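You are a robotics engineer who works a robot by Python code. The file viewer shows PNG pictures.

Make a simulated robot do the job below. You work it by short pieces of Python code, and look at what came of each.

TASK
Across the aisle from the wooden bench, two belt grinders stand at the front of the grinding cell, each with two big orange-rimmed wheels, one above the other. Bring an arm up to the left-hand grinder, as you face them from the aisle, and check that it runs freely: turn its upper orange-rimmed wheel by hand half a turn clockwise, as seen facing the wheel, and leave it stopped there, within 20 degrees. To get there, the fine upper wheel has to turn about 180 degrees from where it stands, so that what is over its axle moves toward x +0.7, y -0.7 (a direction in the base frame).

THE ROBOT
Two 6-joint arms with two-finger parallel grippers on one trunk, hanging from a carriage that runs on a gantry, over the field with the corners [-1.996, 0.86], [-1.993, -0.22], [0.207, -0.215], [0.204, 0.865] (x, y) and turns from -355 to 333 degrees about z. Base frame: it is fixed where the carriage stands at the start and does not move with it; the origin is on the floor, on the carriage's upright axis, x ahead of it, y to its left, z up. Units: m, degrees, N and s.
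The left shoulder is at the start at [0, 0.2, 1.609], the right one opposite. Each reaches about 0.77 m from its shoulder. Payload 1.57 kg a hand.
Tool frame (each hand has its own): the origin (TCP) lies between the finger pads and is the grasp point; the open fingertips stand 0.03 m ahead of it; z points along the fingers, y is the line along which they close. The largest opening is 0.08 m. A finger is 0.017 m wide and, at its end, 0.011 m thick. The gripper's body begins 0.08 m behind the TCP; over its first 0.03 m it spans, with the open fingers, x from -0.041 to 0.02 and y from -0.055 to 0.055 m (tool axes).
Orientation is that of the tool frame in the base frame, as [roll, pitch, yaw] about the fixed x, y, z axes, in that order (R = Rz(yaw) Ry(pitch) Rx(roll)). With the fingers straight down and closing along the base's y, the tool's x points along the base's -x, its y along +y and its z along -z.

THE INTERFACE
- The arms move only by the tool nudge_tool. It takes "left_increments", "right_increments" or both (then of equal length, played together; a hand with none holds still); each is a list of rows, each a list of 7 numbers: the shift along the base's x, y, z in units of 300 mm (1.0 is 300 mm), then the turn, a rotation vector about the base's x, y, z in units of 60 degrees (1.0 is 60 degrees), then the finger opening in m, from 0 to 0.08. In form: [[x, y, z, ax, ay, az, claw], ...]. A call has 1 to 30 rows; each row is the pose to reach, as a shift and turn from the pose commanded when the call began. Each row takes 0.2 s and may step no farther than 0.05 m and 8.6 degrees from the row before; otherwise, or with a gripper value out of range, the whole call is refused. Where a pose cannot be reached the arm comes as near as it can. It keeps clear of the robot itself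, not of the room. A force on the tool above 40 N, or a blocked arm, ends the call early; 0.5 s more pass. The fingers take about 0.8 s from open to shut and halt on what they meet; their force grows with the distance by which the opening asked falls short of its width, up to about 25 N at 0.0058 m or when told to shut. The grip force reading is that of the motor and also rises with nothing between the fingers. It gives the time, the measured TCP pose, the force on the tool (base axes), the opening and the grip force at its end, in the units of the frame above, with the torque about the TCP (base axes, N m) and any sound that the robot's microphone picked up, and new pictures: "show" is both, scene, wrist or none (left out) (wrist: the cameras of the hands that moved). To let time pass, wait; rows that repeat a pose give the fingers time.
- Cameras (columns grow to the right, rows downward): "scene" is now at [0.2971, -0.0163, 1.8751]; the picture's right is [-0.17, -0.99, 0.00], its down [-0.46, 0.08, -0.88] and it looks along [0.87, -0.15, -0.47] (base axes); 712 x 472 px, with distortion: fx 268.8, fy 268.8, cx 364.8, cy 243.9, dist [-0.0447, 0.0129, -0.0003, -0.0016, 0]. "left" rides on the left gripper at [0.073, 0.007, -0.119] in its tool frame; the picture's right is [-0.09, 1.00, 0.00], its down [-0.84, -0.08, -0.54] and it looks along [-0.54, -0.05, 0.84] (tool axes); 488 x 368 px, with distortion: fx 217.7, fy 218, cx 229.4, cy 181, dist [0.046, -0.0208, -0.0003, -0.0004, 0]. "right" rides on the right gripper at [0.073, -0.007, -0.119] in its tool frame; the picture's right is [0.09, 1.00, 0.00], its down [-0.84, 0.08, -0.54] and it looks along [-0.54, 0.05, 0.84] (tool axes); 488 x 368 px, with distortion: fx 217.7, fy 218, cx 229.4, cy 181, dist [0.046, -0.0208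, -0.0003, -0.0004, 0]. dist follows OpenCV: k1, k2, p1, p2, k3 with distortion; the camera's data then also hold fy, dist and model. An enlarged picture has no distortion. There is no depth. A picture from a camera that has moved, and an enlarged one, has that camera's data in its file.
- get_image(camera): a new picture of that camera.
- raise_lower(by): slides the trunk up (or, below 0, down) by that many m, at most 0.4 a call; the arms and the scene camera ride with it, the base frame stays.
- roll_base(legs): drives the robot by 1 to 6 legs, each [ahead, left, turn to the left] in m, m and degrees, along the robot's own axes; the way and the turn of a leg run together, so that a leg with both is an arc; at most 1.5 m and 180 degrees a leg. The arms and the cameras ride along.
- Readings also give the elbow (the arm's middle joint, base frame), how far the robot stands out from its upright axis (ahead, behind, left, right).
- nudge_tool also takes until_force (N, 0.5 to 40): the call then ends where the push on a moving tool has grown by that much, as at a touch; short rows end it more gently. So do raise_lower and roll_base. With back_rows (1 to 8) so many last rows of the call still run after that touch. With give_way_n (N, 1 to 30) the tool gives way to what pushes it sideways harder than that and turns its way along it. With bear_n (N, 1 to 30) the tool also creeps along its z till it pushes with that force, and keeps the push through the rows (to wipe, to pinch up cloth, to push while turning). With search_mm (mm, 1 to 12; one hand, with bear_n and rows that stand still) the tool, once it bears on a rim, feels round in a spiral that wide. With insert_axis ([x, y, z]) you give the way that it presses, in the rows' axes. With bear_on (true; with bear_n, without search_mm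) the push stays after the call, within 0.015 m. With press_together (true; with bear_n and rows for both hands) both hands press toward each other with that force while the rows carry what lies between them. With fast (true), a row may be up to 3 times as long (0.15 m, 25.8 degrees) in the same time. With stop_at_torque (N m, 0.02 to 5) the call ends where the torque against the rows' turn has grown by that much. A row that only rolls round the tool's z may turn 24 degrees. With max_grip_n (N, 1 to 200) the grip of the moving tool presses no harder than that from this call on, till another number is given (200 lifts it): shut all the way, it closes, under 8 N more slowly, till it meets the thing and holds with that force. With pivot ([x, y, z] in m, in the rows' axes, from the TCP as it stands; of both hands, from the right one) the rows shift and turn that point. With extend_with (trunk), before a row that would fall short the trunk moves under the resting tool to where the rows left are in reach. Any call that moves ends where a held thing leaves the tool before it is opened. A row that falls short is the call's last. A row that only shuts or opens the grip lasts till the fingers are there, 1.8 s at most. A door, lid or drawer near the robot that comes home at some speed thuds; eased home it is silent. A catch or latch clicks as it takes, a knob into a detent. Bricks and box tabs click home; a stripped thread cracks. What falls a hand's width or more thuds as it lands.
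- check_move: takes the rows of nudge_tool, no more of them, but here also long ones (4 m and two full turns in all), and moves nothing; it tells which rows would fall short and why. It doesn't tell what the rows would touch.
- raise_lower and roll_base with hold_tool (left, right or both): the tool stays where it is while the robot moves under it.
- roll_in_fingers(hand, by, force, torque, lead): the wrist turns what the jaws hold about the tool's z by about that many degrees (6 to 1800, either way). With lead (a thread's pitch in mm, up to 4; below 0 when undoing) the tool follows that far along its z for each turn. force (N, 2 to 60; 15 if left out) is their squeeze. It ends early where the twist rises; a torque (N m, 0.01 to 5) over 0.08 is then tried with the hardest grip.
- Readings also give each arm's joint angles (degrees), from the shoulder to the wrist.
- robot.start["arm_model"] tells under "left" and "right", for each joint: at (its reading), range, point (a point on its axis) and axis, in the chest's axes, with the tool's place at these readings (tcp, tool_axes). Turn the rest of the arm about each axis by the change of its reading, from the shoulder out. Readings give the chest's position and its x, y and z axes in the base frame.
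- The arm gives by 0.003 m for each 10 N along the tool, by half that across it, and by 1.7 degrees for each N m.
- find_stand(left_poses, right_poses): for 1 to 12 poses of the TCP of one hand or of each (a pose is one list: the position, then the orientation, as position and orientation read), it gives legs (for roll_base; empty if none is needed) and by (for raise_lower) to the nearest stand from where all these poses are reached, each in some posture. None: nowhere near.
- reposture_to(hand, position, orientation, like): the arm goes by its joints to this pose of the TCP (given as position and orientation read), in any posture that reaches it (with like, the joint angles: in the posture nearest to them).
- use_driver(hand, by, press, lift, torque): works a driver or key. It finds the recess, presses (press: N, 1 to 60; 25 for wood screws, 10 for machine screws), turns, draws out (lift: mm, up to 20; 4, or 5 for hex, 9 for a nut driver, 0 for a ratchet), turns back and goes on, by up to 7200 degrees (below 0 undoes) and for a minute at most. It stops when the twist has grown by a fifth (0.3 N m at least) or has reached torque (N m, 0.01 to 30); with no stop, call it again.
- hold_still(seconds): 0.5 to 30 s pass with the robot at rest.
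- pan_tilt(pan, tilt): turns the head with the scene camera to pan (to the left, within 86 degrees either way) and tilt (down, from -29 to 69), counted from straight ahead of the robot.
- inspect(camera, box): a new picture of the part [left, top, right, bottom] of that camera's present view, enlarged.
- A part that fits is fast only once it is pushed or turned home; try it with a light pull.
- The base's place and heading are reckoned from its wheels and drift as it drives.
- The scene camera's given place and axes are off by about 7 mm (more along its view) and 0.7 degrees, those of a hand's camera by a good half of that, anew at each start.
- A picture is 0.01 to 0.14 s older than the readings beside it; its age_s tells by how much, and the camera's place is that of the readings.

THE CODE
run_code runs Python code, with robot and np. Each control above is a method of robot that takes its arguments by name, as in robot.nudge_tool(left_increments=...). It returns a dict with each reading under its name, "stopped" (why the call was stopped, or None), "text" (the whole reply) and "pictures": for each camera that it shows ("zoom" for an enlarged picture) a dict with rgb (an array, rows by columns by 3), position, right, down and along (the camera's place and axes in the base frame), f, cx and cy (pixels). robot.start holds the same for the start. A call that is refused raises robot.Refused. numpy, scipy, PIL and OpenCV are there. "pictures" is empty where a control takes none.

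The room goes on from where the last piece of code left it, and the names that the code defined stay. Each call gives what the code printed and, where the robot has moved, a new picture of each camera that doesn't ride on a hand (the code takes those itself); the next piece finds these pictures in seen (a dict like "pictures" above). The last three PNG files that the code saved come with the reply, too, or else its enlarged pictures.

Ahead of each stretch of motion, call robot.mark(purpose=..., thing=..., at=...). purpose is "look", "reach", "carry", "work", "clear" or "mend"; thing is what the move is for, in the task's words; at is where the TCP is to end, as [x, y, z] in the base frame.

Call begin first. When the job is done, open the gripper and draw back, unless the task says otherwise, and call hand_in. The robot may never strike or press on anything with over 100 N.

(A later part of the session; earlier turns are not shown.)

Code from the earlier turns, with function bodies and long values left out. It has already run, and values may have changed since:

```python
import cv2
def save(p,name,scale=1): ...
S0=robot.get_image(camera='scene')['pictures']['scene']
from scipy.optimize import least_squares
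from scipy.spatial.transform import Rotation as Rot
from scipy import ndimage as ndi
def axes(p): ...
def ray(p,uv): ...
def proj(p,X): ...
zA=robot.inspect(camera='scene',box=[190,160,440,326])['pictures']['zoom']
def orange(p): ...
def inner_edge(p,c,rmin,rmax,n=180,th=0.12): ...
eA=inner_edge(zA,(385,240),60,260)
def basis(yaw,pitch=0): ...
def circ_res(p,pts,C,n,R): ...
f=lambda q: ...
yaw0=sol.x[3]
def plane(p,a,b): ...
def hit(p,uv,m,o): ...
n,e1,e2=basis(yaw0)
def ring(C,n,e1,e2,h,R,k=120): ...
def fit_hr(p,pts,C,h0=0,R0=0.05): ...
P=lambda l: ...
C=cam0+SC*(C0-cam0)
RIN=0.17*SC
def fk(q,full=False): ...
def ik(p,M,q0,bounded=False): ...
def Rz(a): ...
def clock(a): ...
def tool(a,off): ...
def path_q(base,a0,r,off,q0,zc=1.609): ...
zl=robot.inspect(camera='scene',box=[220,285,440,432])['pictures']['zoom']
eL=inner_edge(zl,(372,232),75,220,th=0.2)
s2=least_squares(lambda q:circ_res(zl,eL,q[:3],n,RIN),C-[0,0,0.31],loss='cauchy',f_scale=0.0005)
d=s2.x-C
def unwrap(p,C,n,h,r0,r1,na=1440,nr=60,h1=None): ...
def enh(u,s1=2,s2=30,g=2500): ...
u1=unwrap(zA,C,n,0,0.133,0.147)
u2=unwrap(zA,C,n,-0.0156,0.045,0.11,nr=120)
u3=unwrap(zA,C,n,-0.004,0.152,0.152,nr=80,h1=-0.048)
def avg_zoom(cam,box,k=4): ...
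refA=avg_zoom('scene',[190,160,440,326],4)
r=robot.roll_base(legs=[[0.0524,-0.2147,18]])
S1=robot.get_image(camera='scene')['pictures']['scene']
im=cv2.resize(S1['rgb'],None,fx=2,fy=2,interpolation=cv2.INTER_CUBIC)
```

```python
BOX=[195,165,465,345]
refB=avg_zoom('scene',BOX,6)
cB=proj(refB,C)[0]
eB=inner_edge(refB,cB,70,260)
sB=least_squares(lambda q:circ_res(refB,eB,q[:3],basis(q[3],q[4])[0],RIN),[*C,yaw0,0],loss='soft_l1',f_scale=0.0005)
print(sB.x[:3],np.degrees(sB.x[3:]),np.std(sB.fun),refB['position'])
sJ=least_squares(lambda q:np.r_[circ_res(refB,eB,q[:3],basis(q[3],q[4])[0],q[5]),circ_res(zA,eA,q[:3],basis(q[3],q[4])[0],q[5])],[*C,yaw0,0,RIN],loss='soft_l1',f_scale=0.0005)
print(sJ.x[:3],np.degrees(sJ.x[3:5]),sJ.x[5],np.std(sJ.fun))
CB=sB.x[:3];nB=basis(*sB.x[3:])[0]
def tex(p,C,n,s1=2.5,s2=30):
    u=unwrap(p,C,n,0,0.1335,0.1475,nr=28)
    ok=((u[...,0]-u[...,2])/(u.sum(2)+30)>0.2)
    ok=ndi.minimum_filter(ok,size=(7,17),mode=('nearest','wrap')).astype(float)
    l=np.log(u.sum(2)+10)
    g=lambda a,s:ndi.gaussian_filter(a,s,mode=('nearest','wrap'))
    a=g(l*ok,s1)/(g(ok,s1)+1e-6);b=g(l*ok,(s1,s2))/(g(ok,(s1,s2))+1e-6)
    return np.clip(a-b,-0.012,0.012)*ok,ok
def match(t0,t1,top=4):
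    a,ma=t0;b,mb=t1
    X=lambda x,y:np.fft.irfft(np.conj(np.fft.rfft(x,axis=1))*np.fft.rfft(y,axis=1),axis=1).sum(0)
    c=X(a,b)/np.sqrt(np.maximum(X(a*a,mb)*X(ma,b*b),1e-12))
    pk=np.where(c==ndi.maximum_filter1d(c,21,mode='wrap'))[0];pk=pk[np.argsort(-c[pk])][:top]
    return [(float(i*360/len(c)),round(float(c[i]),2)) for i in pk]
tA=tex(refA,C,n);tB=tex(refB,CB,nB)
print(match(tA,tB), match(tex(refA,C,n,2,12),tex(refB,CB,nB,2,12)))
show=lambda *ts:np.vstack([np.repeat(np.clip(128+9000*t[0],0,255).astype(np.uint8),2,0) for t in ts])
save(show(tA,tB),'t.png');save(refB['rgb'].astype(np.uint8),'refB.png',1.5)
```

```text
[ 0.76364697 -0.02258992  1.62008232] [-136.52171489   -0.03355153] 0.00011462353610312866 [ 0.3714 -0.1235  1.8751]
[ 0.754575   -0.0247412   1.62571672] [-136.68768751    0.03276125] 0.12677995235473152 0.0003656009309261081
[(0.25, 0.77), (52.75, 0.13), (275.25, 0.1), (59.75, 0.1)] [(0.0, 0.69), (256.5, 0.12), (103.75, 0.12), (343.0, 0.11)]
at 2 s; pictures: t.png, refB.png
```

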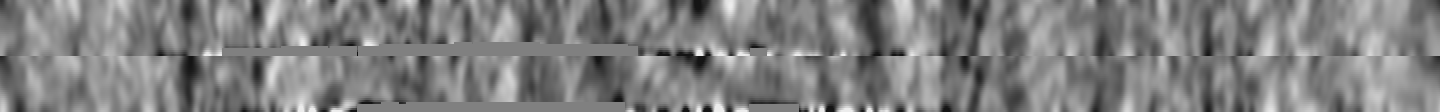

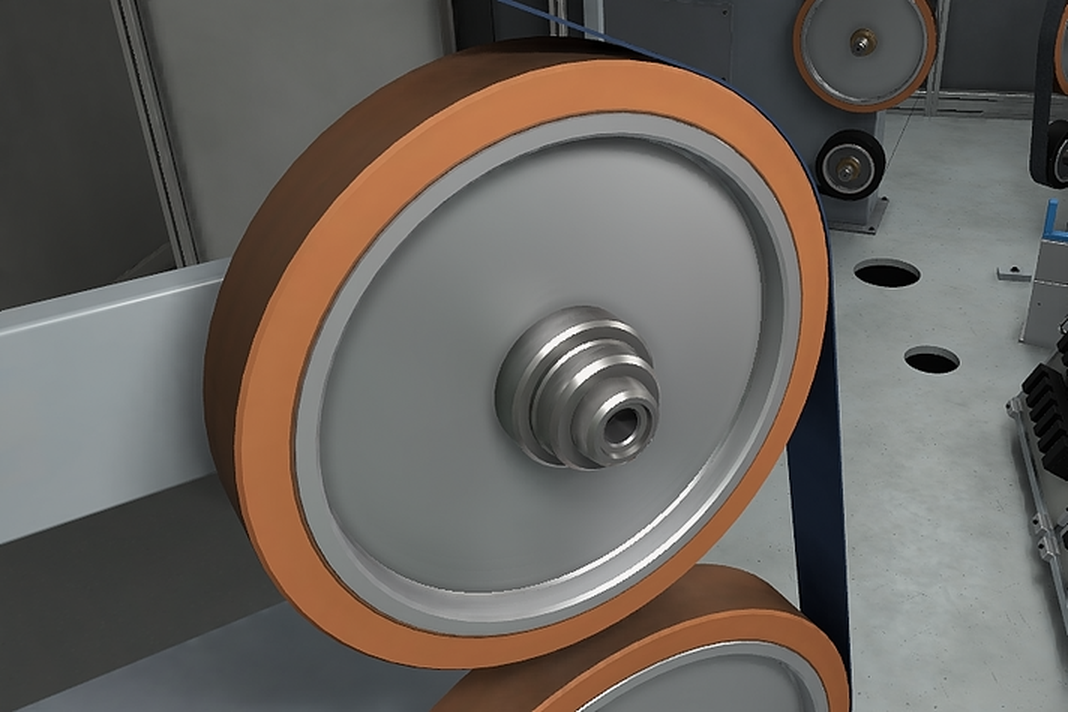

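```python
last=r
C=CB.copy();n,e1,e2=basis(sB.x[3])
ch=np.array(last['chest position']);Rc=np.array(last['chest axes']).T
def w2c(p,M): return Rc.T@(p-ch),Rc.T@M
def c2w(p,M): return ch+Rc@p,Rc@M
def pose(r): return np.array(r['right_position']),Rot.from_euler('xyz',r['right_orientation'],degrees=True).as_matrix()
A0=105;RR=0.138;OFF=20
ppre=C+RR*clock(A0)+0.085*n;Mpre=tool(A0,OFF)
qs=np.array(last['right_joint angles']);qp,e=ik(*w2c(ppre,Mpre),[0,50,0,60,50,-45,-90]);print(qp,e)
p0,M0=pose(last)
N=22
def ease(N,ramp=0.2):
    t=(np.arange(N)+0.5)/N;v=np.minimum(1,np.minimum(t,1-t)/ramp);return np.cumsum(v)/v.sum()
def row(p,M,p0,M0,g): return [*map(float,(p-p0)/0.3),*map(float,np.degrees(Rot.from_matrix(M@M0.T).as_rotvec())/60),float(g)]
N=28;rows=[];pp,MM=p0,M0
for s in ease(N,0.12):
    q=qs+(qp-qs)*s;q[5]+=6*np.sin(np.pi*s)
    p,M=c2w(*fk(q));tip=p+0.03*M[:,2];d=tip-C
    g=0.08*np.clip((0.8-s)/0.5,0,1)
    rows.append(row(p,M,p0,M0,g))
    print(p.round(3),'h,e1,e2',np.round([d@n,d@e1,d@e2],3),round(np.linalg.norm(p-pp),3),round(np.degrees(Rot.from_matrix(M@MM.T).magnitude()),1));pp,MM=p,M
print(robot.check_move(right_increments=rows)['text'])
full=rows[1::2]+[row(C+RR*clock(a)+0.03*n,tool(a,OFF),p0,M0,0) for a in np.linspace(A0,A0+180,13)]
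print(robot.check_move(right_increments=full)['text'])
```

```text
[ 11.23796576  58.11643904   0.          66.85137278  52.20630473 -48.77859334 -95.35309434] 1.1635640758394383e-15
[ 0.486 -0.204  1.002] h,e1,e2 [ 0.326 -0.059 -0.648] 0.006 0.8
[ 0.497 -0.199  1.008] h,e1,e2 [ 0.314 -0.056 -0.642] 0.013 2.1
[ 0.514 -0.189  1.018] h,e1,e2 [ 0.293 -0.052 -0.632] 0.022 3.6
[ 0.536 -0.178  1.032] h,e1,e2 [ 0.266 -0.044 -0.617] 0.03 4.8
[ 0.559 -0.167  1.049] h,e1,e2 [ 0.24  -0.036 -0.601] 0.03 4.8
[ 0.582 -0.158  1.066] h,e1,e2 [ 0.216 -0.028 -0.582] 0.03 4.8
[ 0.604 -0.15   1.086] h,e1,e2 [ 0.192 -0.018 -0.562] 0.03 4.9
[ 0.625 -0.143  1.106] h,e1,e2 [ 0.17  -0.008 -0.541] 0.03 4.9
[ 0.646 -0.138  1.128] h,e1,e2 [ 0.149  0.002 -0.518] 0.03 4.9
[ 0.665 -0.133  1.151] h,e1,e2 [ 0.131  0.012 -0.494] 0.03 4.8
[ 0.684 -0.13   1.175] h,e1,e2 [ 0.113  0.023 -0.469] 0.03 4.8
[ 0.701 -0.128  1.199] h,e1,e2 [ 0.098  0.034 -0.443] 0.03 4.8
[ 0.718 -0.127  1.225] h,e1,e2 [ 0.084  0.045 -0.416] 0.03 4.8
[ 0.732 -0.127  1.251] h,e1,e2 [ 0.072  0.055 -0.389] 0.03 4.8
[ 0.746 -0.128  1.277] h,e1,e2 [ 0.062  0.065 -0.361] 0.03 4.8
[ 0.758 -0.13   1.304] h,e1,e2 [ 0.053  0.075 -0.332] 0.029 4.9
[ 0.768 -0.133  1.331] h,e1,e2 [ 0.046  0.084 -0.303] 0.029 4.9
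[ 0.777 -0.136  1.359] h,e1,e2 [ 0.041  0.093 -0.275] 0.029 4.9
[ 0.785 -0.139  1.386] h,e1,e2 [ 0.037  0.1   -0.246] 0.029 4.9
[ 0.791 -0.144  1.414] h,e1,e2 [ 0.035  0.108 -0.216] 0.028 5.0
[ 0.795 -0.148  1.441] h,e1,e2 [ 0.035  0.114 -0.187] 0.028 5.0
[ 0.798 -0.153  1.468] h,e1,e2 [ 0.036  0.12  -0.158] 0.028 5.1
[ 0.8   -0.159  1.496] h,e1,e2 [ 0.038  0.124 -0.13 ] 0.028 5.2
[ 0.8   -0.164  1.523] h,e1,e2 [ 0.042  0.128 -0.101] 0.028 5.2
[ 0.798 -0.17   1.549] h,e1,e2 [ 0.046  0.131 -0.073] 0.027 5.3
[ 0.796 -0.174  1.569] h,e1,e2 [ 0.051  0.132 -0.052] 0.02 4.0
[ 0.794 -0.177  1.58 ] h,e1,e2 [ 0.054  0.133 -0.04 ] 0.012 2.4
[ 0.794 -0.178  1.584] h,e1,e2 [ 0.055  0.133 -0.036] 0.004 0.8
every row is in reach
every row is in reach
at 2 s; pictures: scene
```

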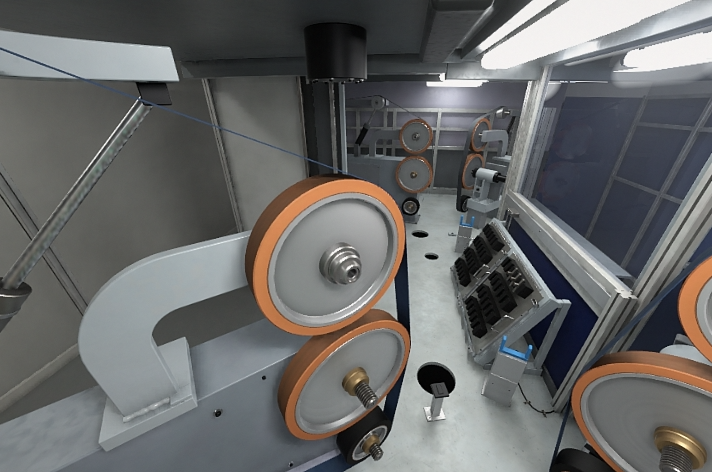

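```python
# spindle tips from the two scene views
def tri(obs):
    A=np.zeros((3,3));b=np.zeros(3)
    for p,uv in obs:
        d=ray(p,uv)[0];Q=np.eye(3)-np.outer(d,d);A+=Q;b+=Q@np.array(p['position'])
    return np.linalg.solve(A,b)
sp1=tri([(S0,(364,372.5)),(S1,(371.5,402))]);sp2=tri([(S0,(367,427)),(S1,(378,455.5))])
for s_ in(sp1,sp2): d=s_-C;print(s_,np.round([d@n,d@e1,d@e2],3))
N=26;rows=[];pp,MM=p0,M0
pf,Mf=c2w(*fk(qs))
for s in ease(N,0.14):
    w=np.sin(np.pi*s);w2=np.sin(np.pi*s**1.4)
    q=qs+(qp-qs)*s;q[5]+=5*w;q[0]+=9*w2;q[1]-=9*w2;q[3]+=16*w2
    p,M=c2w(*fk(q));p=p+(p0-pf)*(1-s);tip=p+0.03*M[:,2];d=tip-C
    g=0.08*np.clip((0.7-s)/0.5,0,1)
    rows.append(row(p,M,p0,M0,g))
    cl=min(np.linalg.norm(p+k*M[:,2]-s_) for k in np.linspace(-0.22,0.03,11) for s_ in(sp1,sp2))
    print(p.round(3),'h,e1,e2',np.round([d@n,d@e1,d@e2],3),round(cl,3),round(np.linalg.norm(p-pp),3),round(np.degrees(Rot.from_matrix(M@MM.T).magnitude()),1));pp,MM=p,M
print(robot.check_move(right_increments=rows)['text'])
```

```text
[ 0.72424646 -0.08546287  1.28932501] [ 0.072  0.019 -0.331]
[ 0.77191421 -0.10355682  0.94412235] [ 0.05   0.064 -0.676]
[ 0.484 -0.202  1.002] h,e1,e2 [ 0.326 -0.062 -0.648] 0.278 0.004 0.8
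[ 0.495 -0.197  1.008] h,e1,e2 [ 0.314 -0.059 -0.642] 0.272 0.013 2.1
[ 0.513 -0.19   1.017] h,e1,e2 [ 0.294 -0.051 -0.632] 0.262 0.022 3.6
[ 0.54  -0.182  1.033] h,e1,e2 [ 0.266 -0.039 -0.617] 0.247 0.032 5.2
[ 0.568 -0.176  1.051] h,e1,e2 [ 0.239 -0.023 -0.598] 0.223 0.034 5.4
[ 0.596 -0.174  1.071] h,e1,e2 [ 0.215 -0.005 -0.577] 0.205 0.035 5.5
[ 0.624 -0.174  1.094] h,e1,e2 [ 0.193  0.014 -0.553] 0.195 0.035 5.6
[ 0.65  -0.177  1.118] h,e1,e2 [ 0.174  0.035 -0.528] 0.19 0.036 5.6
[ 0.674 -0.183  1.144] h,e1,e2 [ 0.157  0.056 -0.5  ] 0.172 0.036 5.6
[ 0.697 -0.19   1.171] h,e1,e2 [ 0.144  0.078 -0.471] 0.156 0.036 5.7
[ 0.717 -0.198  1.2  ] h,e1,e2 [ 0.133  0.098 -0.441] 0.143 0.036 5.7
[ 0.735 -0.206  1.23 ] h,e1,e2 [ 0.125  0.117 -0.409] 0.135 0.036 5.6
[ 0.75  -0.215  1.26 ] h,e1,e2 [ 0.118  0.135 -0.377] 0.134 0.035 5.6
[ 0.762 -0.223  1.29 ] h,e1,e2 [ 0.114  0.15  -0.345] 0.138 0.034 5.6
[ 0.773 -0.229  1.32 ] h,e1,e2 [ 0.109  0.162 -0.313] 0.149 0.033 5.5
[ 0.781 -0.234  1.35 ] h,e1,e2 [ 0.106  0.171 -0.281] 0.164 0.032 5.5
[ 0.788 -0.236  1.38 ] h,e1,e2 [ 0.102  0.177 -0.25 ] 0.181 0.03 5.4
[ 0.793 -0.236  1.409] h,e1,e2 [ 0.097  0.18  -0.219] 0.198 0.03 5.4
[ 0.796 -0.232  1.438] h,e1,e2 [ 0.092  0.18  -0.189] 0.216 0.029 5.3
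[ 0.799 -0.226  1.467] h,e1,e2 [ 0.085  0.176 -0.159] 0.234 0.029 5.3
[ 0.8   -0.217  1.495] h,e1,e2 [ 0.078  0.17  -0.129] 0.252 0.029 5.3
[ 0.799 -0.207  1.523] h,e1,e2 [ 0.071  0.161 -0.1  ] 0.271 0.03 5.3
[ 0.798 -0.195  1.55 ] h,e1,e2 [ 0.064  0.15  -0.072] 0.29 0.03 5.1
[ 0.796 -0.185  1.569] h,e1,e2 [ 0.059  0.141 -0.052] 0.305 0.021 3.7
[ 0.794 -0.18   1.581] h,e1,e2 [ 0.056  0.135 -0.04 ] 0.314 0.013 2.2
[ 0.794 -0.178  1.584] h,e1,e2 [ 0.055  0.133 -0.036] 0.317 0.004 0.7
every row is in reach
at 2 s; pictures: scene
```

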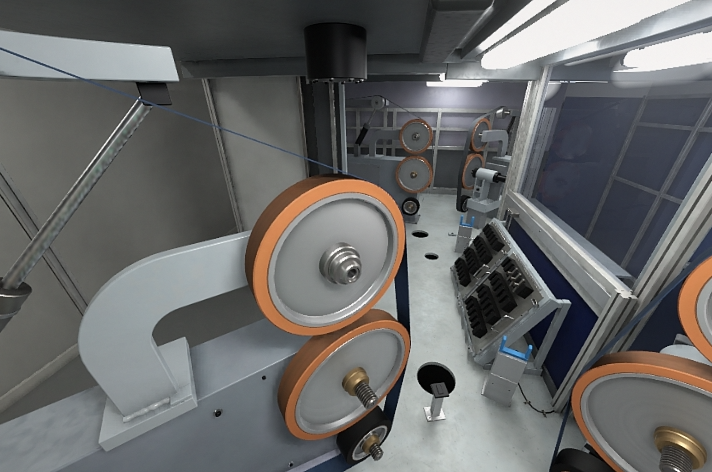

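```python
BOXL=[235,300,455,447]
refL=avg_zoom('scene',BOXL,5)
refH=avg_zoom('scene',[300,235,384,291],2)
robot.mark(purpose='reach',thing="left-hand grinder's upper orange-rimmed wheel",at=list(map(float,C+RR*clock(A0)+0.03*n)))
last=robot.nudge_tool(right_increments=rows,show='none')
print(last['text'])
H1=robot.get_image(camera='right')['pictures']['right']
im=cv2.resize(H1['rgb'],None,fx=2,fy=2,interpolation=cv2.INTER_CUBIC)
for u,v in proj(H1,ring(C,n,e1,e2,0,RIN,90)): cv2.circle(im,(int(2*u+.5),int(2*v+.5)),1,(0,255,0),-1)
save(im,'h1.png')
z2=robot.inspect(camera='scene',box=[260,180,530,360])['pictures']['zoom']
p,M=pose(last);im=z2['rgb'].copy()
for u,v in proj(z2,[p,p+0.03*M[:,2]]): cv2.circle(im,(int(u+.5),int(v+.5)),2,(0,255,0),-1)
save(im,'z2.png',1.5)
```

```text
time: 7.5
left_position: [0.401, 0.039, 0.9988]
left_orientation: [-180.0, 0.0, -161.6]
left_ft_force: [0.6, -0.1, 0.7]
left_wrist_torque: [0.0, 0.02, -0.01]
left_finger_gap: 0.0802
left_gripper_force: 0.1
left_joint angles: [-10.6, 36.5, 0.0, 19.1, 0.0, -55.6, 10.6]
left_elbow: [0.2277, 0.0149, 1.3851]
right_position: [0.7961, -0.1803, 1.5843]
right_orientation: [-90.0, 34.9, -46.3]
right_ft_force: [0.2, 0.4, 0.9]
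right_wrist_torque: [0.0, -0.01, -0.01]
right_finger_gap: 0.0
right_gripper_force: 18.8
right_joint angles: [11.7, 58.7, 0.0, 65.5, 53.3, -48.7, -96.7]
right_elbow: [0.4223, -0.3566, 1.4787]
right joints allow a turn about the tool's z of: [270.0, -70.0]
trunk travel left (down, up): [-0.608, 0.028]
robot x, y, heading: [0.085, -0.2031, 18.6]
stands out: [0.715, 0.094, 0.273, 0.357]
chest position: [0.0852, -0.2029, 1.6083]
chest axes: [[0.9496, 0.3135, 0.0001], [-0.3135, 0.9496, 0.0], [-0.0001, 0.0, 1.0]]
head pan, tilt: [-9.5, 27.9]
at 7 s; pictures: scene, h1.png, z2.png
```

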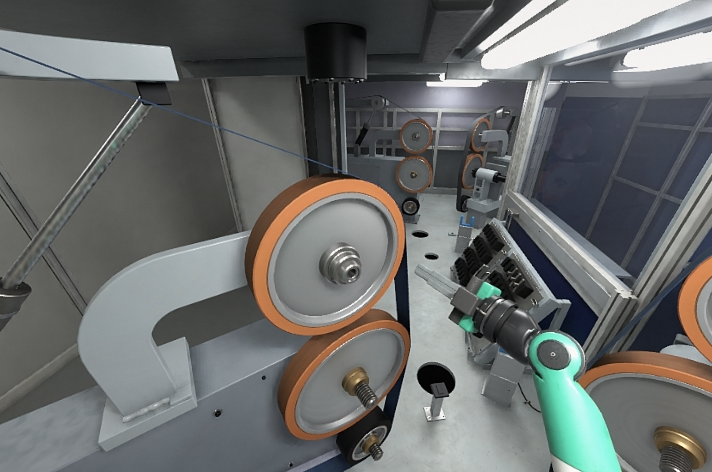

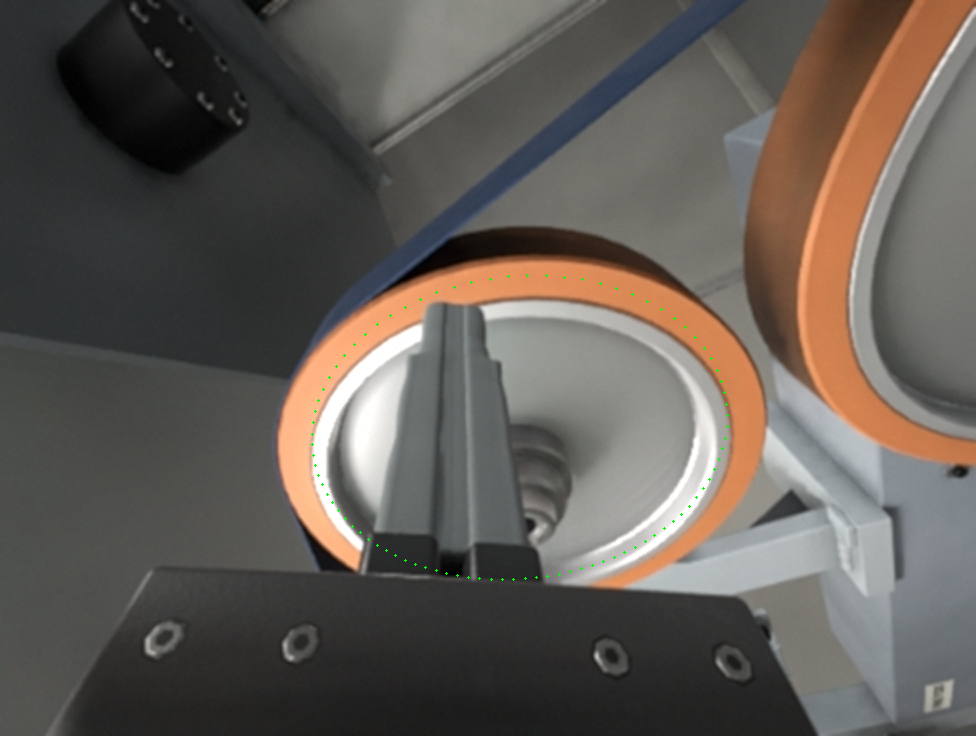

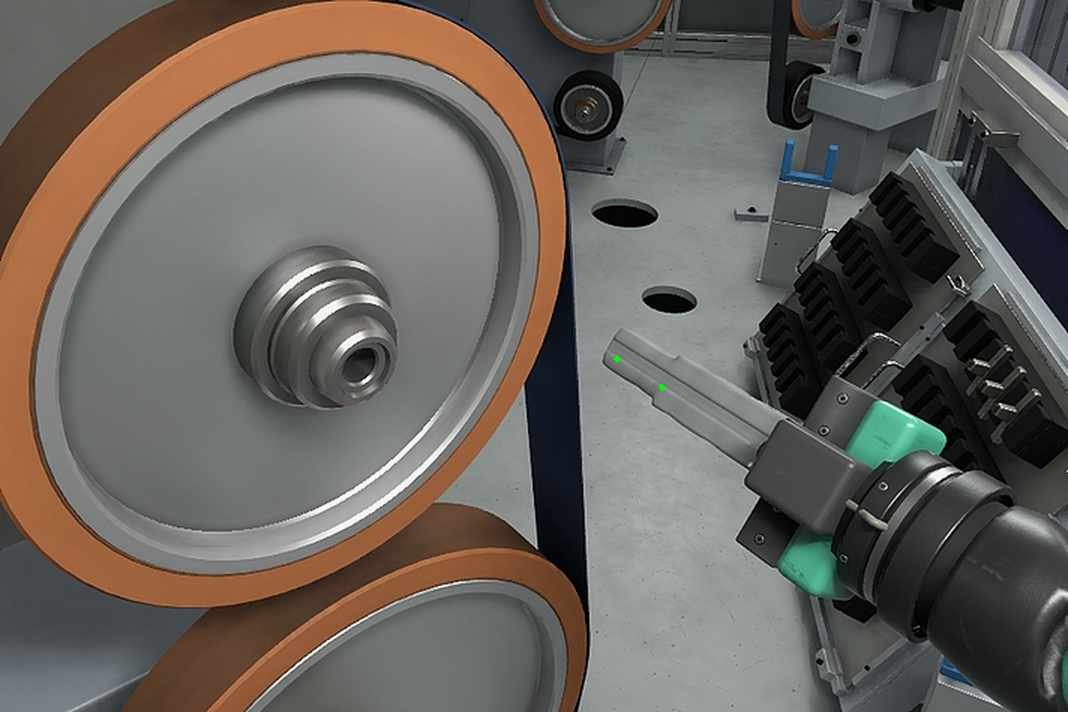

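```python
zH=avg_zoom('right',[120,105,400,316],3)
zS=avg_zoom('scene',BOX,3)
eS=inner_edge(zS,proj(zS,C)[0],70,260)
eH=inner_edge(zH,(245,203),90,230,th=0.11)
sH=least_squares(lambda q:circ_res(zH,eH,q[:3],basis(q[3],q[4])[0],RIN),[*C,yaw0,0],loss='cauchy',f_scale=0.0005)
keep=abs(sH.fun)<0.0012;eH=eH[keep]
print('hand only',sH.x[:3],np.degrees(sH.x[3:]),keep.sum(),np.std(sH.fun[keep]),zH['position'])
im=zH['rgb'].astype(np.uint8).copy()
for u,v in eH: cv2.circle(im,(int(round(u)),int(round(v))),1,(0,255,0),-1)
save(im,'eh.png',2)
def pert(p,x):
    q=dict(p);R=Rot.from_rotvec(x[3:6]).as_matrix();q['position']=np.array(p['position'])+x[:3]
    for k in('right','down','along'): q[k]=R@np.array(p[k])
    return q
def F(x):
    nn=basis(x[3],0)[0]
    return np.r_[circ_res(pert(zS,x[5:11]),eS,x[:3],nn,x[4])/0.001,circ_res(pert(zH,x[11:17]),eH,x[:3],nn,x[4])/0.002,
       x[5:8]/0.005,x[8:11]/np.radians(0.45),x[11:14]/0.003,x[14:17]/np.radians(0.3)]
sF=least_squares(F,np.r_[C,yaw0,RIN,np.zeros(12)])
x=sF.x;print(x[:3],np.degrees(x[3]),x[4],x[5:8],np.degrees(x[8:11]),x[11:14],np.degrees(x[14:17]))
print(np.sqrt(np.diag(np.linalg.inv(sF.jac.T@sF.jac)))[:5]);d=x[:3]-C;print(d@n,d@e1,d@e2)
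p,M=pose(last)
cor=[p+M@np.array([a*0.0085,b*0.011,0.03]) for a in(-1,1) for b in(-1,0,1)]
for cam,box,nm in(('scene',[400,252,472,300],'ts.png'),('right',[188,135,268,195],'th.png')):
    z=robot.inspect(camera=cam,box=box)['pictures']['zoom'];im=z['rgb'].copy();globals()['tip_'+cam]=z
    for u,v in proj(z,cor): cv2.circle(im,(int(u+.5),int(v+.5)),2,(0,255,0),-1)
    for u,v in proj(pert(z,x[5:11] if cam=='scene' else x[11:17]),cor): cv2.circle(im,(int(u+.5),int(v+.5)),2,(255,0,0),-1)
    save(im,nm,1.3)
```

```text
hand only [ 0.75210533 -0.02317286  1.6241712 ] [-136.70019074   -0.02674833] 132 0.00017664146247956206 [ 0.7548 -0.308   1.5477]
[ 0.75312818 -0.02818548  1.62319734] -136.67949928014252 0.12702005982868167 [-0.0023391  -0.00236338 -0.00167881] [-0.00900135  0.07006453 -0.162562  ] [0.00084208 0.00085082 0.00060437] [-0.00601348  0.03705948 -0.01171089]
[0.00300803 0.00380191 0.00279894 0.00484405 0.00140488]
0.011482996147063537 -0.003177429501960316 0.0031150213768340596
at 7 s; pictures: eh.png, ts.png, th.png
```

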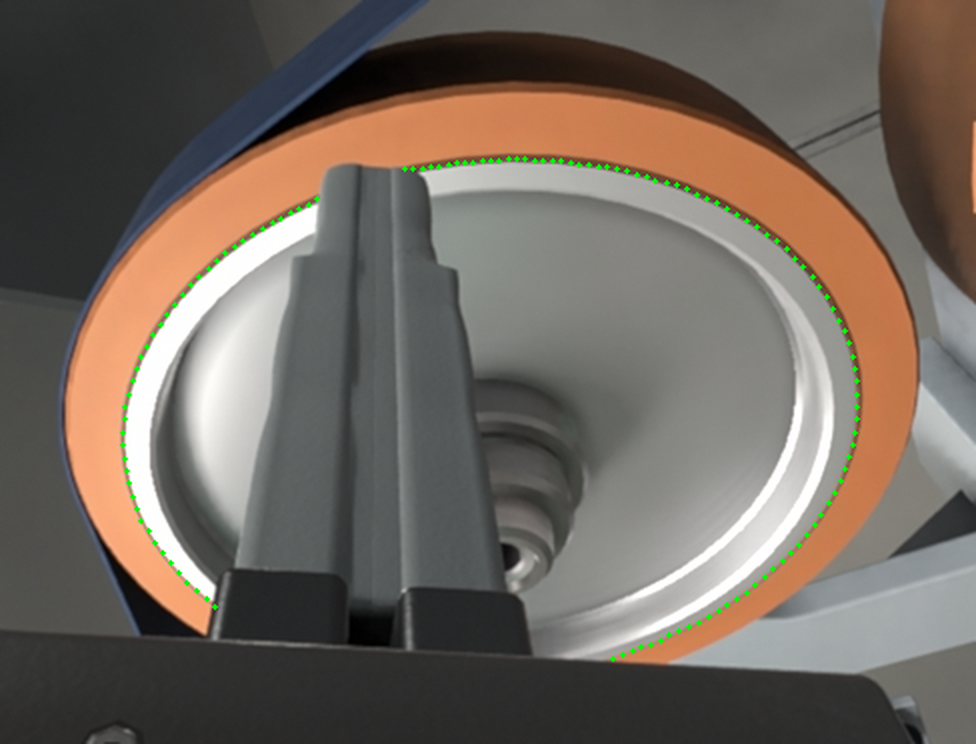

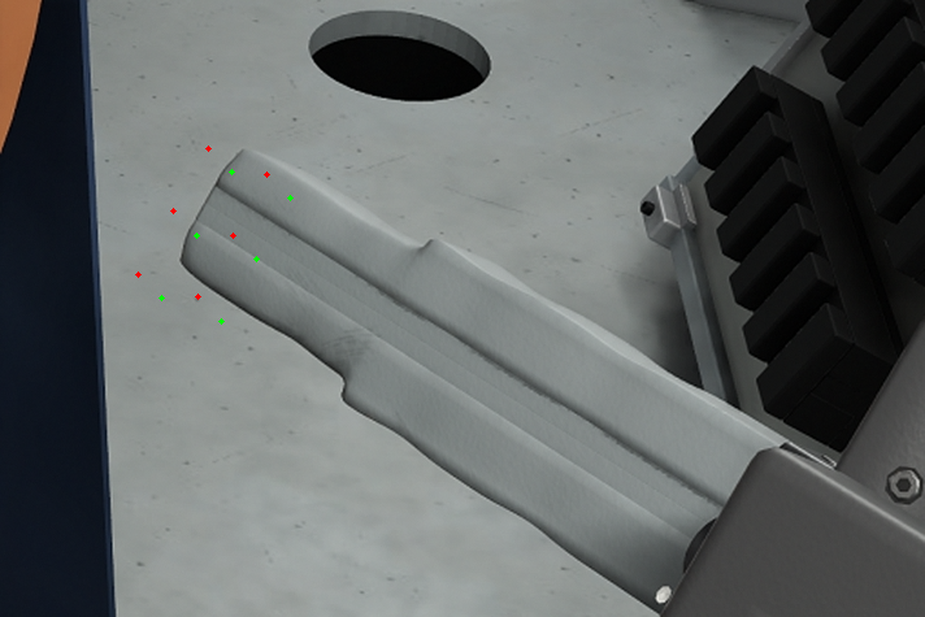

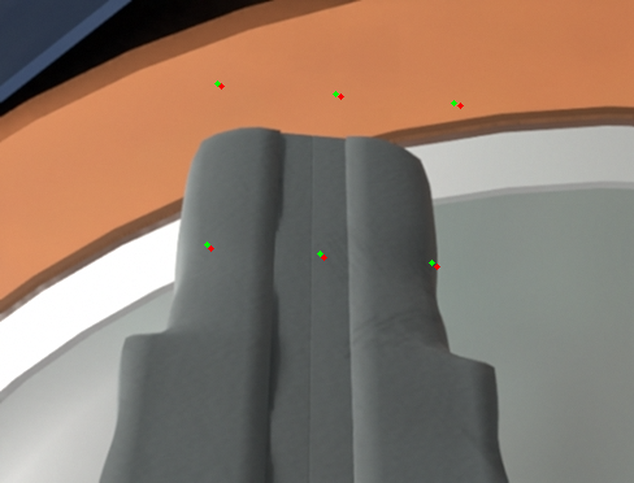

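```python
xF=sF.x.copy();C=xF[:3].copy();n,e1,e2=basis(xF[3]);RIN2=xF[4];RR=0.137
p0,M0=pose(last);h0=(p0-C)@n;print(h0)
tgt=C+RR*clock(A0);lat=p0-(tgt+h0*n);Mt=tool(A0,OFF)
hs=np.r_[np.linspace(h0,0.039,8)[1:],np.arange(0.037,0.0205,-0.002)]
rows=[row(tgt+h*n+lat*max(0,1-(i+1)/5),Mt,p0,M0,0) for i,h in enumerate(hs)]
robot.mark(purpose='reach',thing="left-hand grinder's upper orange-rimmed wheel",at=list(map(float,tgt+0.03*n)))
last=robot.nudge_tool(right_increments=rows,until_force=4,show='none')
print(last['text'])
def state(r):
    p,M=pose(r);d=p+0.03*M[:,2]-C;a=np.degrees(np.arctan2(d@e1,d@e2))%360;f=np.array(r['right_ft_force'])
    print('tip h %.4f r %.4f a %.1f | Fn %.1f Frad %.1f Ftan %.1f'%(d@n,np.hypot(d@e1,d@e2),a,f@n,f@clock(a),f@clock(a+90)),r['stopped']);return a
state(last)
def wheel_angle(k=3):
    z=avg_zoom('scene',BOX,k);e=inner_edge(z,proj(z,CB)[0],70,260)
    s=least_squares(lambda q:circ_res(z,e,q,nB,RIN),CB,loss='cauchy',f_scale=0.0003)
    t=tex(z,s.x,nB);print('wheel',match(tB,t),s.x.round(4));return z,t
z,t=wheel_angle();save(z['rgb'].astype(np.uint8),'w.png',1.5)
save(robot.inspect(camera='right',box=[130,100,330,250])['pictures']['zoom'],'h.png',1.5)
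```

```text
0.07309936262344392
time: 11.4
left_position: [0.4008, 0.039, 0.9987]
left_orientation: [-180.0, 0.0, -161.6]
left_ft_force: [-0.5, 0.2, -0.5]
left_wrist_torque: [-0.03, -0.04, 0.03]
left_finger_gap: 0.0802
left_gripper_force: 0.0
left_joint angles: [-10.6, 36.6, 0.0, 19.1, 0.0, -55.6, 10.6]
left_elbow: [0.2277, 0.0149, 1.3851]
right_position: [0.8251, -0.139, 1.5879]
right_orientation: [-90.0, 34.9, -46.9]
right_ft_force: [0.0, -0.7, -0.8]
right_wrist_torque: [0.0, -0.01, 0.0]
right_finger_gap: 0.0
right_gripper_force: 19.6
right_joint angles: [7.6, 68.2, 0.0, 44.5, 58.7, -38.9, -107.1]
right_elbow: [0.4382, -0.3372, 1.5257]
right joints allow a turn about the tool's z of: [280.0, -60.0]
trunk travel left (down, up): [-0.608, 0.028]
robot x, y, heading: [0.085, -0.2031, 18.6]
stands out: [0.755, 0.094, 0.273, 0.327]
chest position: [0.0852, -0.2029, 1.6083]
chest axes: [[0.9496, 0.3136, -0.0001], [-0.3136, 0.9496, 0.0], [0.0001, 0.0001, 1.0]]
head pan, tilt: [-9.5, 27.9]
stopped in row 16 (right hand): the force on the tool changed by as much as was asked; the commanded pose now lies on the row's line, as far along as the tool got
tip h -0.0063 r 0.1348 a 105.2 | Fn 0.5 Frad 0.7 Ftan 0.6 stopped in row 16 (right hand): the force on the tool changed by as much as was asked; the commanded pose now lies on the row's line, as far along as the tool got
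wheel [(0.0, 0.64), (48.5, 0.2), (90.75, 0.2), (255.75, 0.17)] [ 0.7636 -0.0225  1.6201]
at 11 s; pictures: scene, w.png, h.png
```

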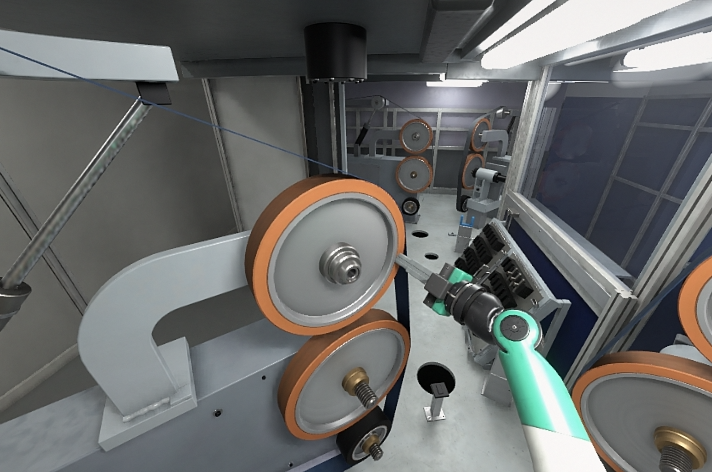

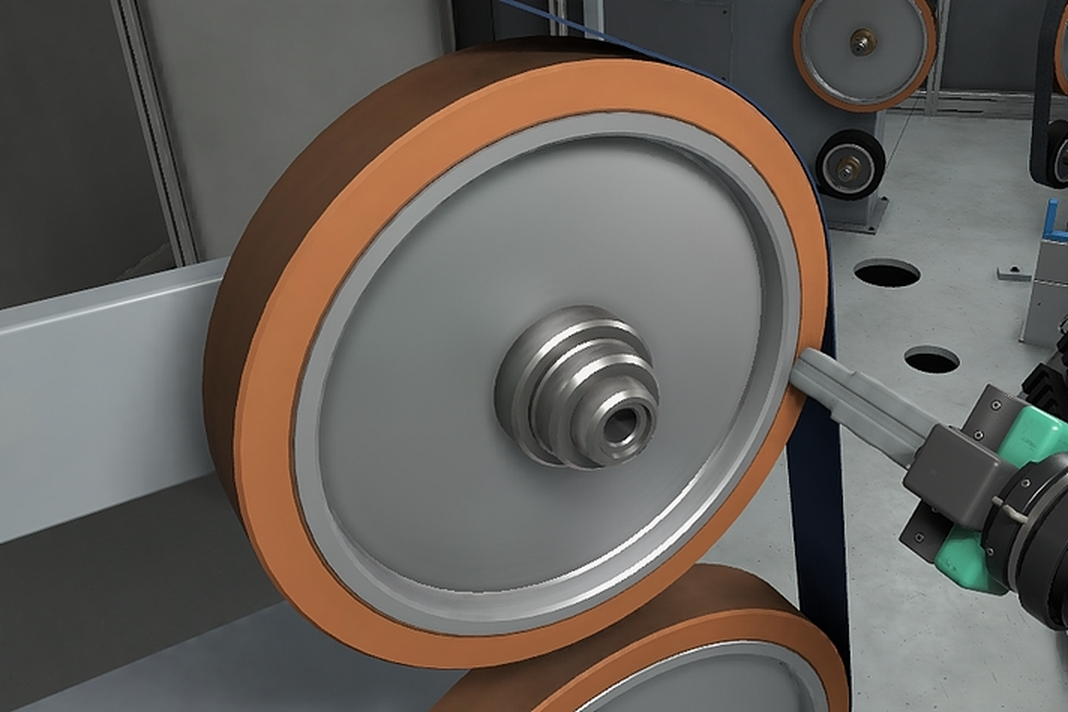

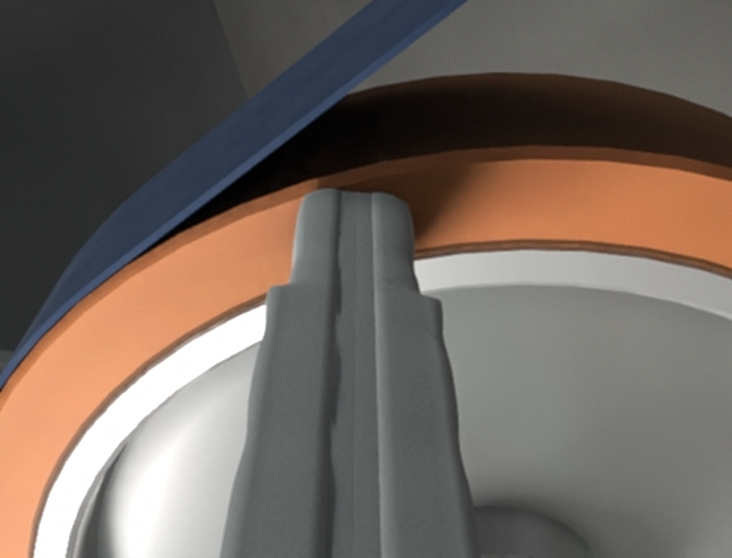

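```python
zH2=avg_zoom('right',[110,105,410,331],3)
eH2=inner_edge(zH2,proj(zH2,C)[0]+[0,-25],90,240,th=0.11)
s=least_squares(lambda q:circ_res(zH2,eH2,q,n,RIN2),C,loss='cauchy',f_scale=0.0003);keep=abs(s.fun)<0.001;eH2=eH2[keep];print(s.x,keep.sum())
s=least_squares(lambda q:circ_res(zH,eH,q,n,RIN2),C,loss='cauchy',f_scale=0.0003);print(s.x)
pc,Mc=pose(last)
ts2=robot.inspect(camera='scene',box=[370,236,442,284])['pictures']['zoom']
th2=robot.inspect(camera='right',box=[188,135,268,195])['pictures']['zoom']
save(ts2,'ts.png',1.3);save(th2,'th.png',1.3)
```

```text
[ 0.75305373 -0.02981593  1.62245211] 94
[ 0.75218224 -0.02903418  1.62261715]
at 11 s; pictures: ts.png, th.png
```

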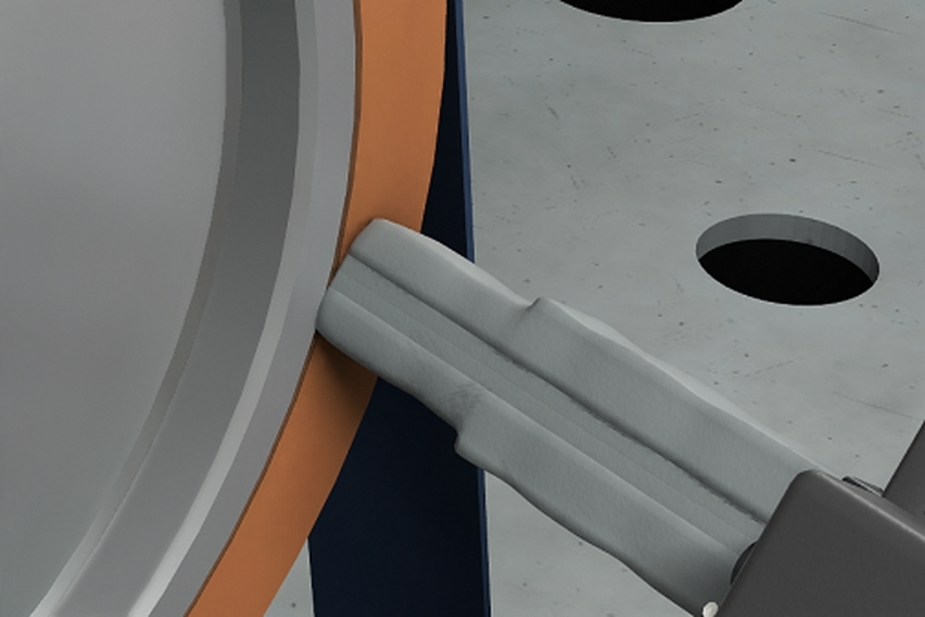

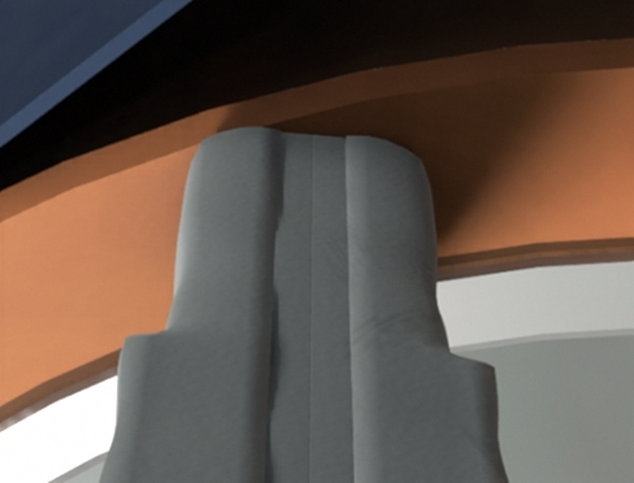

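```python
def polar(X,Cx,sc=1):
    d=(X-Cx)*sc;return np.array([d@e1,d@e2])
a_in=polar(hit(ts2,[np.array([340,270])/1.3],nB,CB)[0],CB,RIN2/RIN)
CH=least_squares(lambda q:circ_res(zH2,eH2,q,n,RIN2),C).x
a_out=polar(hit(th2,[np.array([314,135])/1.3],n,CH)[0],CH)
mid=(a_in+a_out)/2;print(a_in,a_out,mid,np.hypot(*mid),np.degrees(np.arctan2(*mid)),'model',polar(pc+0.03*Mc[:,2],C))
```

```text
[ 0.12641137 -0.02723001] [ 0.13835728 -0.03737387] [ 0.13238433 -0.03230194] 0.13626821056521923 103.71230402068758 model [ 0.13011438 -0.03529734]
at 11 s; pictures: none, as the robot has not moved
```

```python
p0,M0=pose(last)
C2=p0+0.03*M0[:,2]-mid[0]*e1-mid[1]*e2;print(C2)
def arc_rows(p0,M0,angs):
    out=[]
    for a in angs:
        R=Rot.from_rotvec(-n*np.radians(a)).as_matrix()
        out.append([*map(float,(C2+R@(p0-C2)-p0)/0.3),*map(float,-n*a/60),0.0])
    return out
print('top moves toward',np.cross(-n,[0,0,1]))
print(robot.check_move(right_increments=arc_rows(p0,M0,np.arange(10,181,10)))['text'])
rows=arc_rows(p0,M0,np.r_[0,0,60*ease(12,0.25)])
end=C2+Rot.from_rotvec(-n*np.pi).as_matrix()@(p0-C2)
robot.mark(purpose='work',thing="left-hand grinder's upper orange-rimmed wheel",at=list(map(float,end)))
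last=robot.nudge_tool(right_increments=rows,bear_n=10,bear_on=True,show='none')
print(last['text']);C=C2;state(last)
z,t=wheel_angle();save(z['rgb'].astype(np.uint8),'w.png',1.5)
save(robot.inspect(camera='right',box=[130,100,330,250])['pictures']['zoom'],'h.png',1.5)
```

```text
[ 0.7561788  -0.02218857  1.62020194]
top moves toward [ 0.68607871 -0.72752732  0.        ]
every row is in reach
time: 14.7
left_position: [0.3997, 0.0388, 0.9998]
left_orientation: [-180.0, -0.1, -161.6]
left_ft_force: [0.0, -0.7, -0.2]
left_wrist_torque: [0.03, -0.04, 0.01]
left_finger_gap: 0.0802
left_gripper_force: 0.0
left_joint angles: [-10.6, 36.6, 0.0, 19.1, 0.0, -55.6, 10.6]
left_elbow: [0.2277, 0.0149, 1.3851]
right_position: [0.761, -0.0727, 1.4872]
right_orientation: [95.1, 84.9, 138.0]
right_ft_force: [-4.0, -7.6, -2.9]
right_still pressing with: 10
right_wrist_torque: [0.01, 0.09, -0.05]
right_finger_gap: 0.0
right_gripper_force: 19.4
right_joint angles: [-1.9, 48.5, 0.0, 63.3, 48.0, -31.5, -38.5]
right_elbow: [0.3835, -0.304, 1.4349]
right joints allow a turn about the tool's z of: [210.0, -130.0]
trunk travel left (down, up): [-0.608, 0.028]
robot x, y, heading: [0.085, -0.2031, 18.6]
stands out: [0.715, 0.094, 0.273, 0.265]
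chest position: [0.0844, -0.2015, 1.6088]
chest axes: [[0.9496, 0.3134, -0.0007], [-0.3134, 0.9496, -0.0005], [0.0005, 0.0007, 1.0]]
head pan, tilt: [-9.5, 27.9]
tip h 0.0011 r 0.1392 a 163.2 | Fn 8.1 Frad 3.6 Ftan -1.8 None
wheel [(58.5, 0.6), (359.75, 0.26), (314.5, 0.25), (105.75, 0.2)] [ 0.7636 -0.0224  1.62  ]
at 15 s; pictures: scene, w.png, h.png
```

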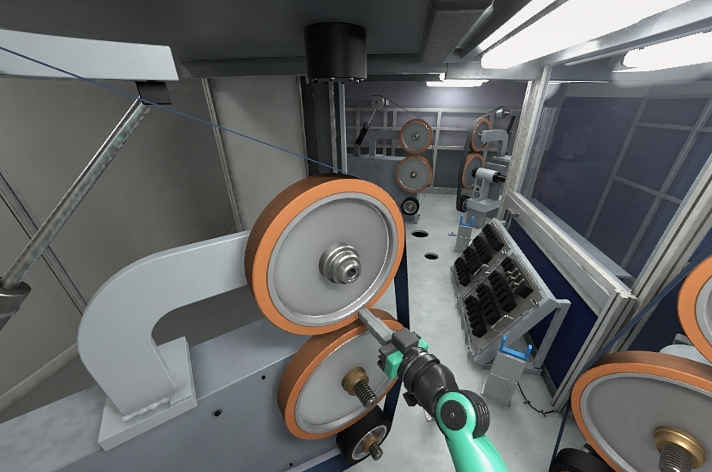

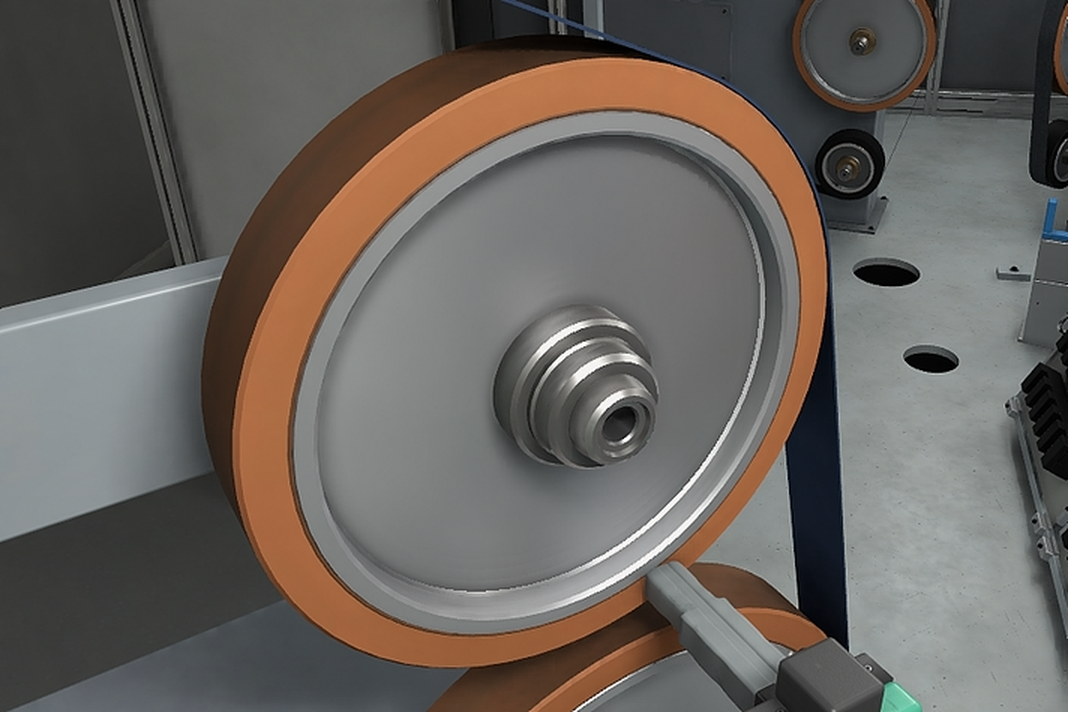

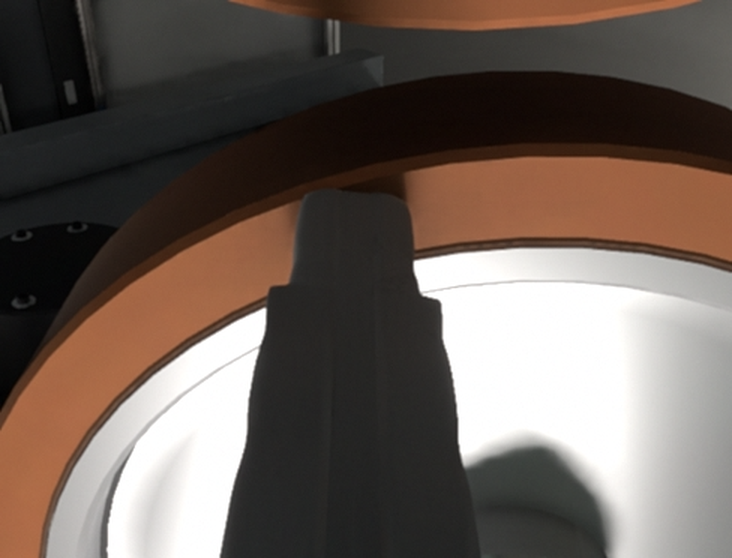

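```python
C3=C2+0.003*clock(190)
Rw=lambda a:Rot.from_rotvec(-n*np.radians(a)).as_matrix()
pc60=C2+Rw(60)@(p0-C2)
rows=[]
for i,a in enumerate(121.5*ease(24,0.17)):
    Cc=C2+(C3-C2)*min(1,(i+1)/5)
    rows.append([*map(float,(Cc+Rw(60+a)@(p0-Cc)-pc60)/0.3),*map(float,-n*a/60),0.0])
chk=robot.check_move(right_increments=rows)['text'];print(chk)
assert 'every row' in chk
robot.mark(purpose='work',thing="left-hand grinder's upper orange-rimmed wheel",at=list(map(float,C3+Rw(181.5)@(p0-C3))))
last=robot.nudge_tool(right_increments=rows,bear_n=10,bear_on=True,show='none')
print(last['text']);C=C3;state(last)
z,t=wheel_angle();save(z['rgb'].astype(np.uint8),'w.png',1.5)
save(robot.inspect(camera='right',box=[130,100,330,250])['pictures']['zoom'],'h.png',1.5)
```

```text
every row is in reach
time: 20.2
left_position: [0.3988, 0.0396, 0.9982]
left_orientation: [-180.0, -0.1, -161.6]
left_ft_force: [0.4, 0.4, 0.1]
left_wrist_torque: [0.0, -0.02, -0.01]
left_finger_gap: 0.0802
left_gripper_force: 0.1
left_joint angles: [-10.6, 36.5, 0.0, 19.1, 0.0, -55.6, 10.6]
left_elbow: [0.2277, 0.0149, 1.3851]
right_position: [0.6403, 0.0549, 1.6498]
right_orientation: [90.1, -36.7, 134.0]
right_ft_force: [-12.2, -2.1, -1.0]
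right_still pressing with: 10
right_wrist_torque: [-0.07, 0.04, 0.12]
right_finger_gap: 0.0
right_gripper_force: 19.6
right_joint angles: [-22.8, 58.5, 0.0, 85.6, 3.8, -54.1, 124.5]
right_elbow: [0.356, -0.21, 1.4795]
right joints allow a turn about the tool's z of: [40.0, -290.0]
trunk travel left (down, up): [-0.608, 0.028]
robot x, y, heading: [0.0849, -0.2031, 18.6]
stands out: [0.641, 0.094, 0.273, 0.282]
chest position: [0.084, -0.2011, 1.6088]
chest axes: [[0.9496, 0.3136, -0.0009], [-0.3136, 0.9496, 0.0001], [0.0009, 0.0002, 1.0]]
head pan, tilt: [-9.5, 27.9]
tip h 0.0014 r 0.1393 a 283.5 | Fn 10.3 Frad 6.4 Ftan -2.6 None
wheel [(177.75, 0.53), (322.5, 0.19), (229.5, 0.17), (9.75, 0.15)] [ 0.7636 -0.0225  1.62  ]
at 20 s; pictures: scene, w.png, h.png
```

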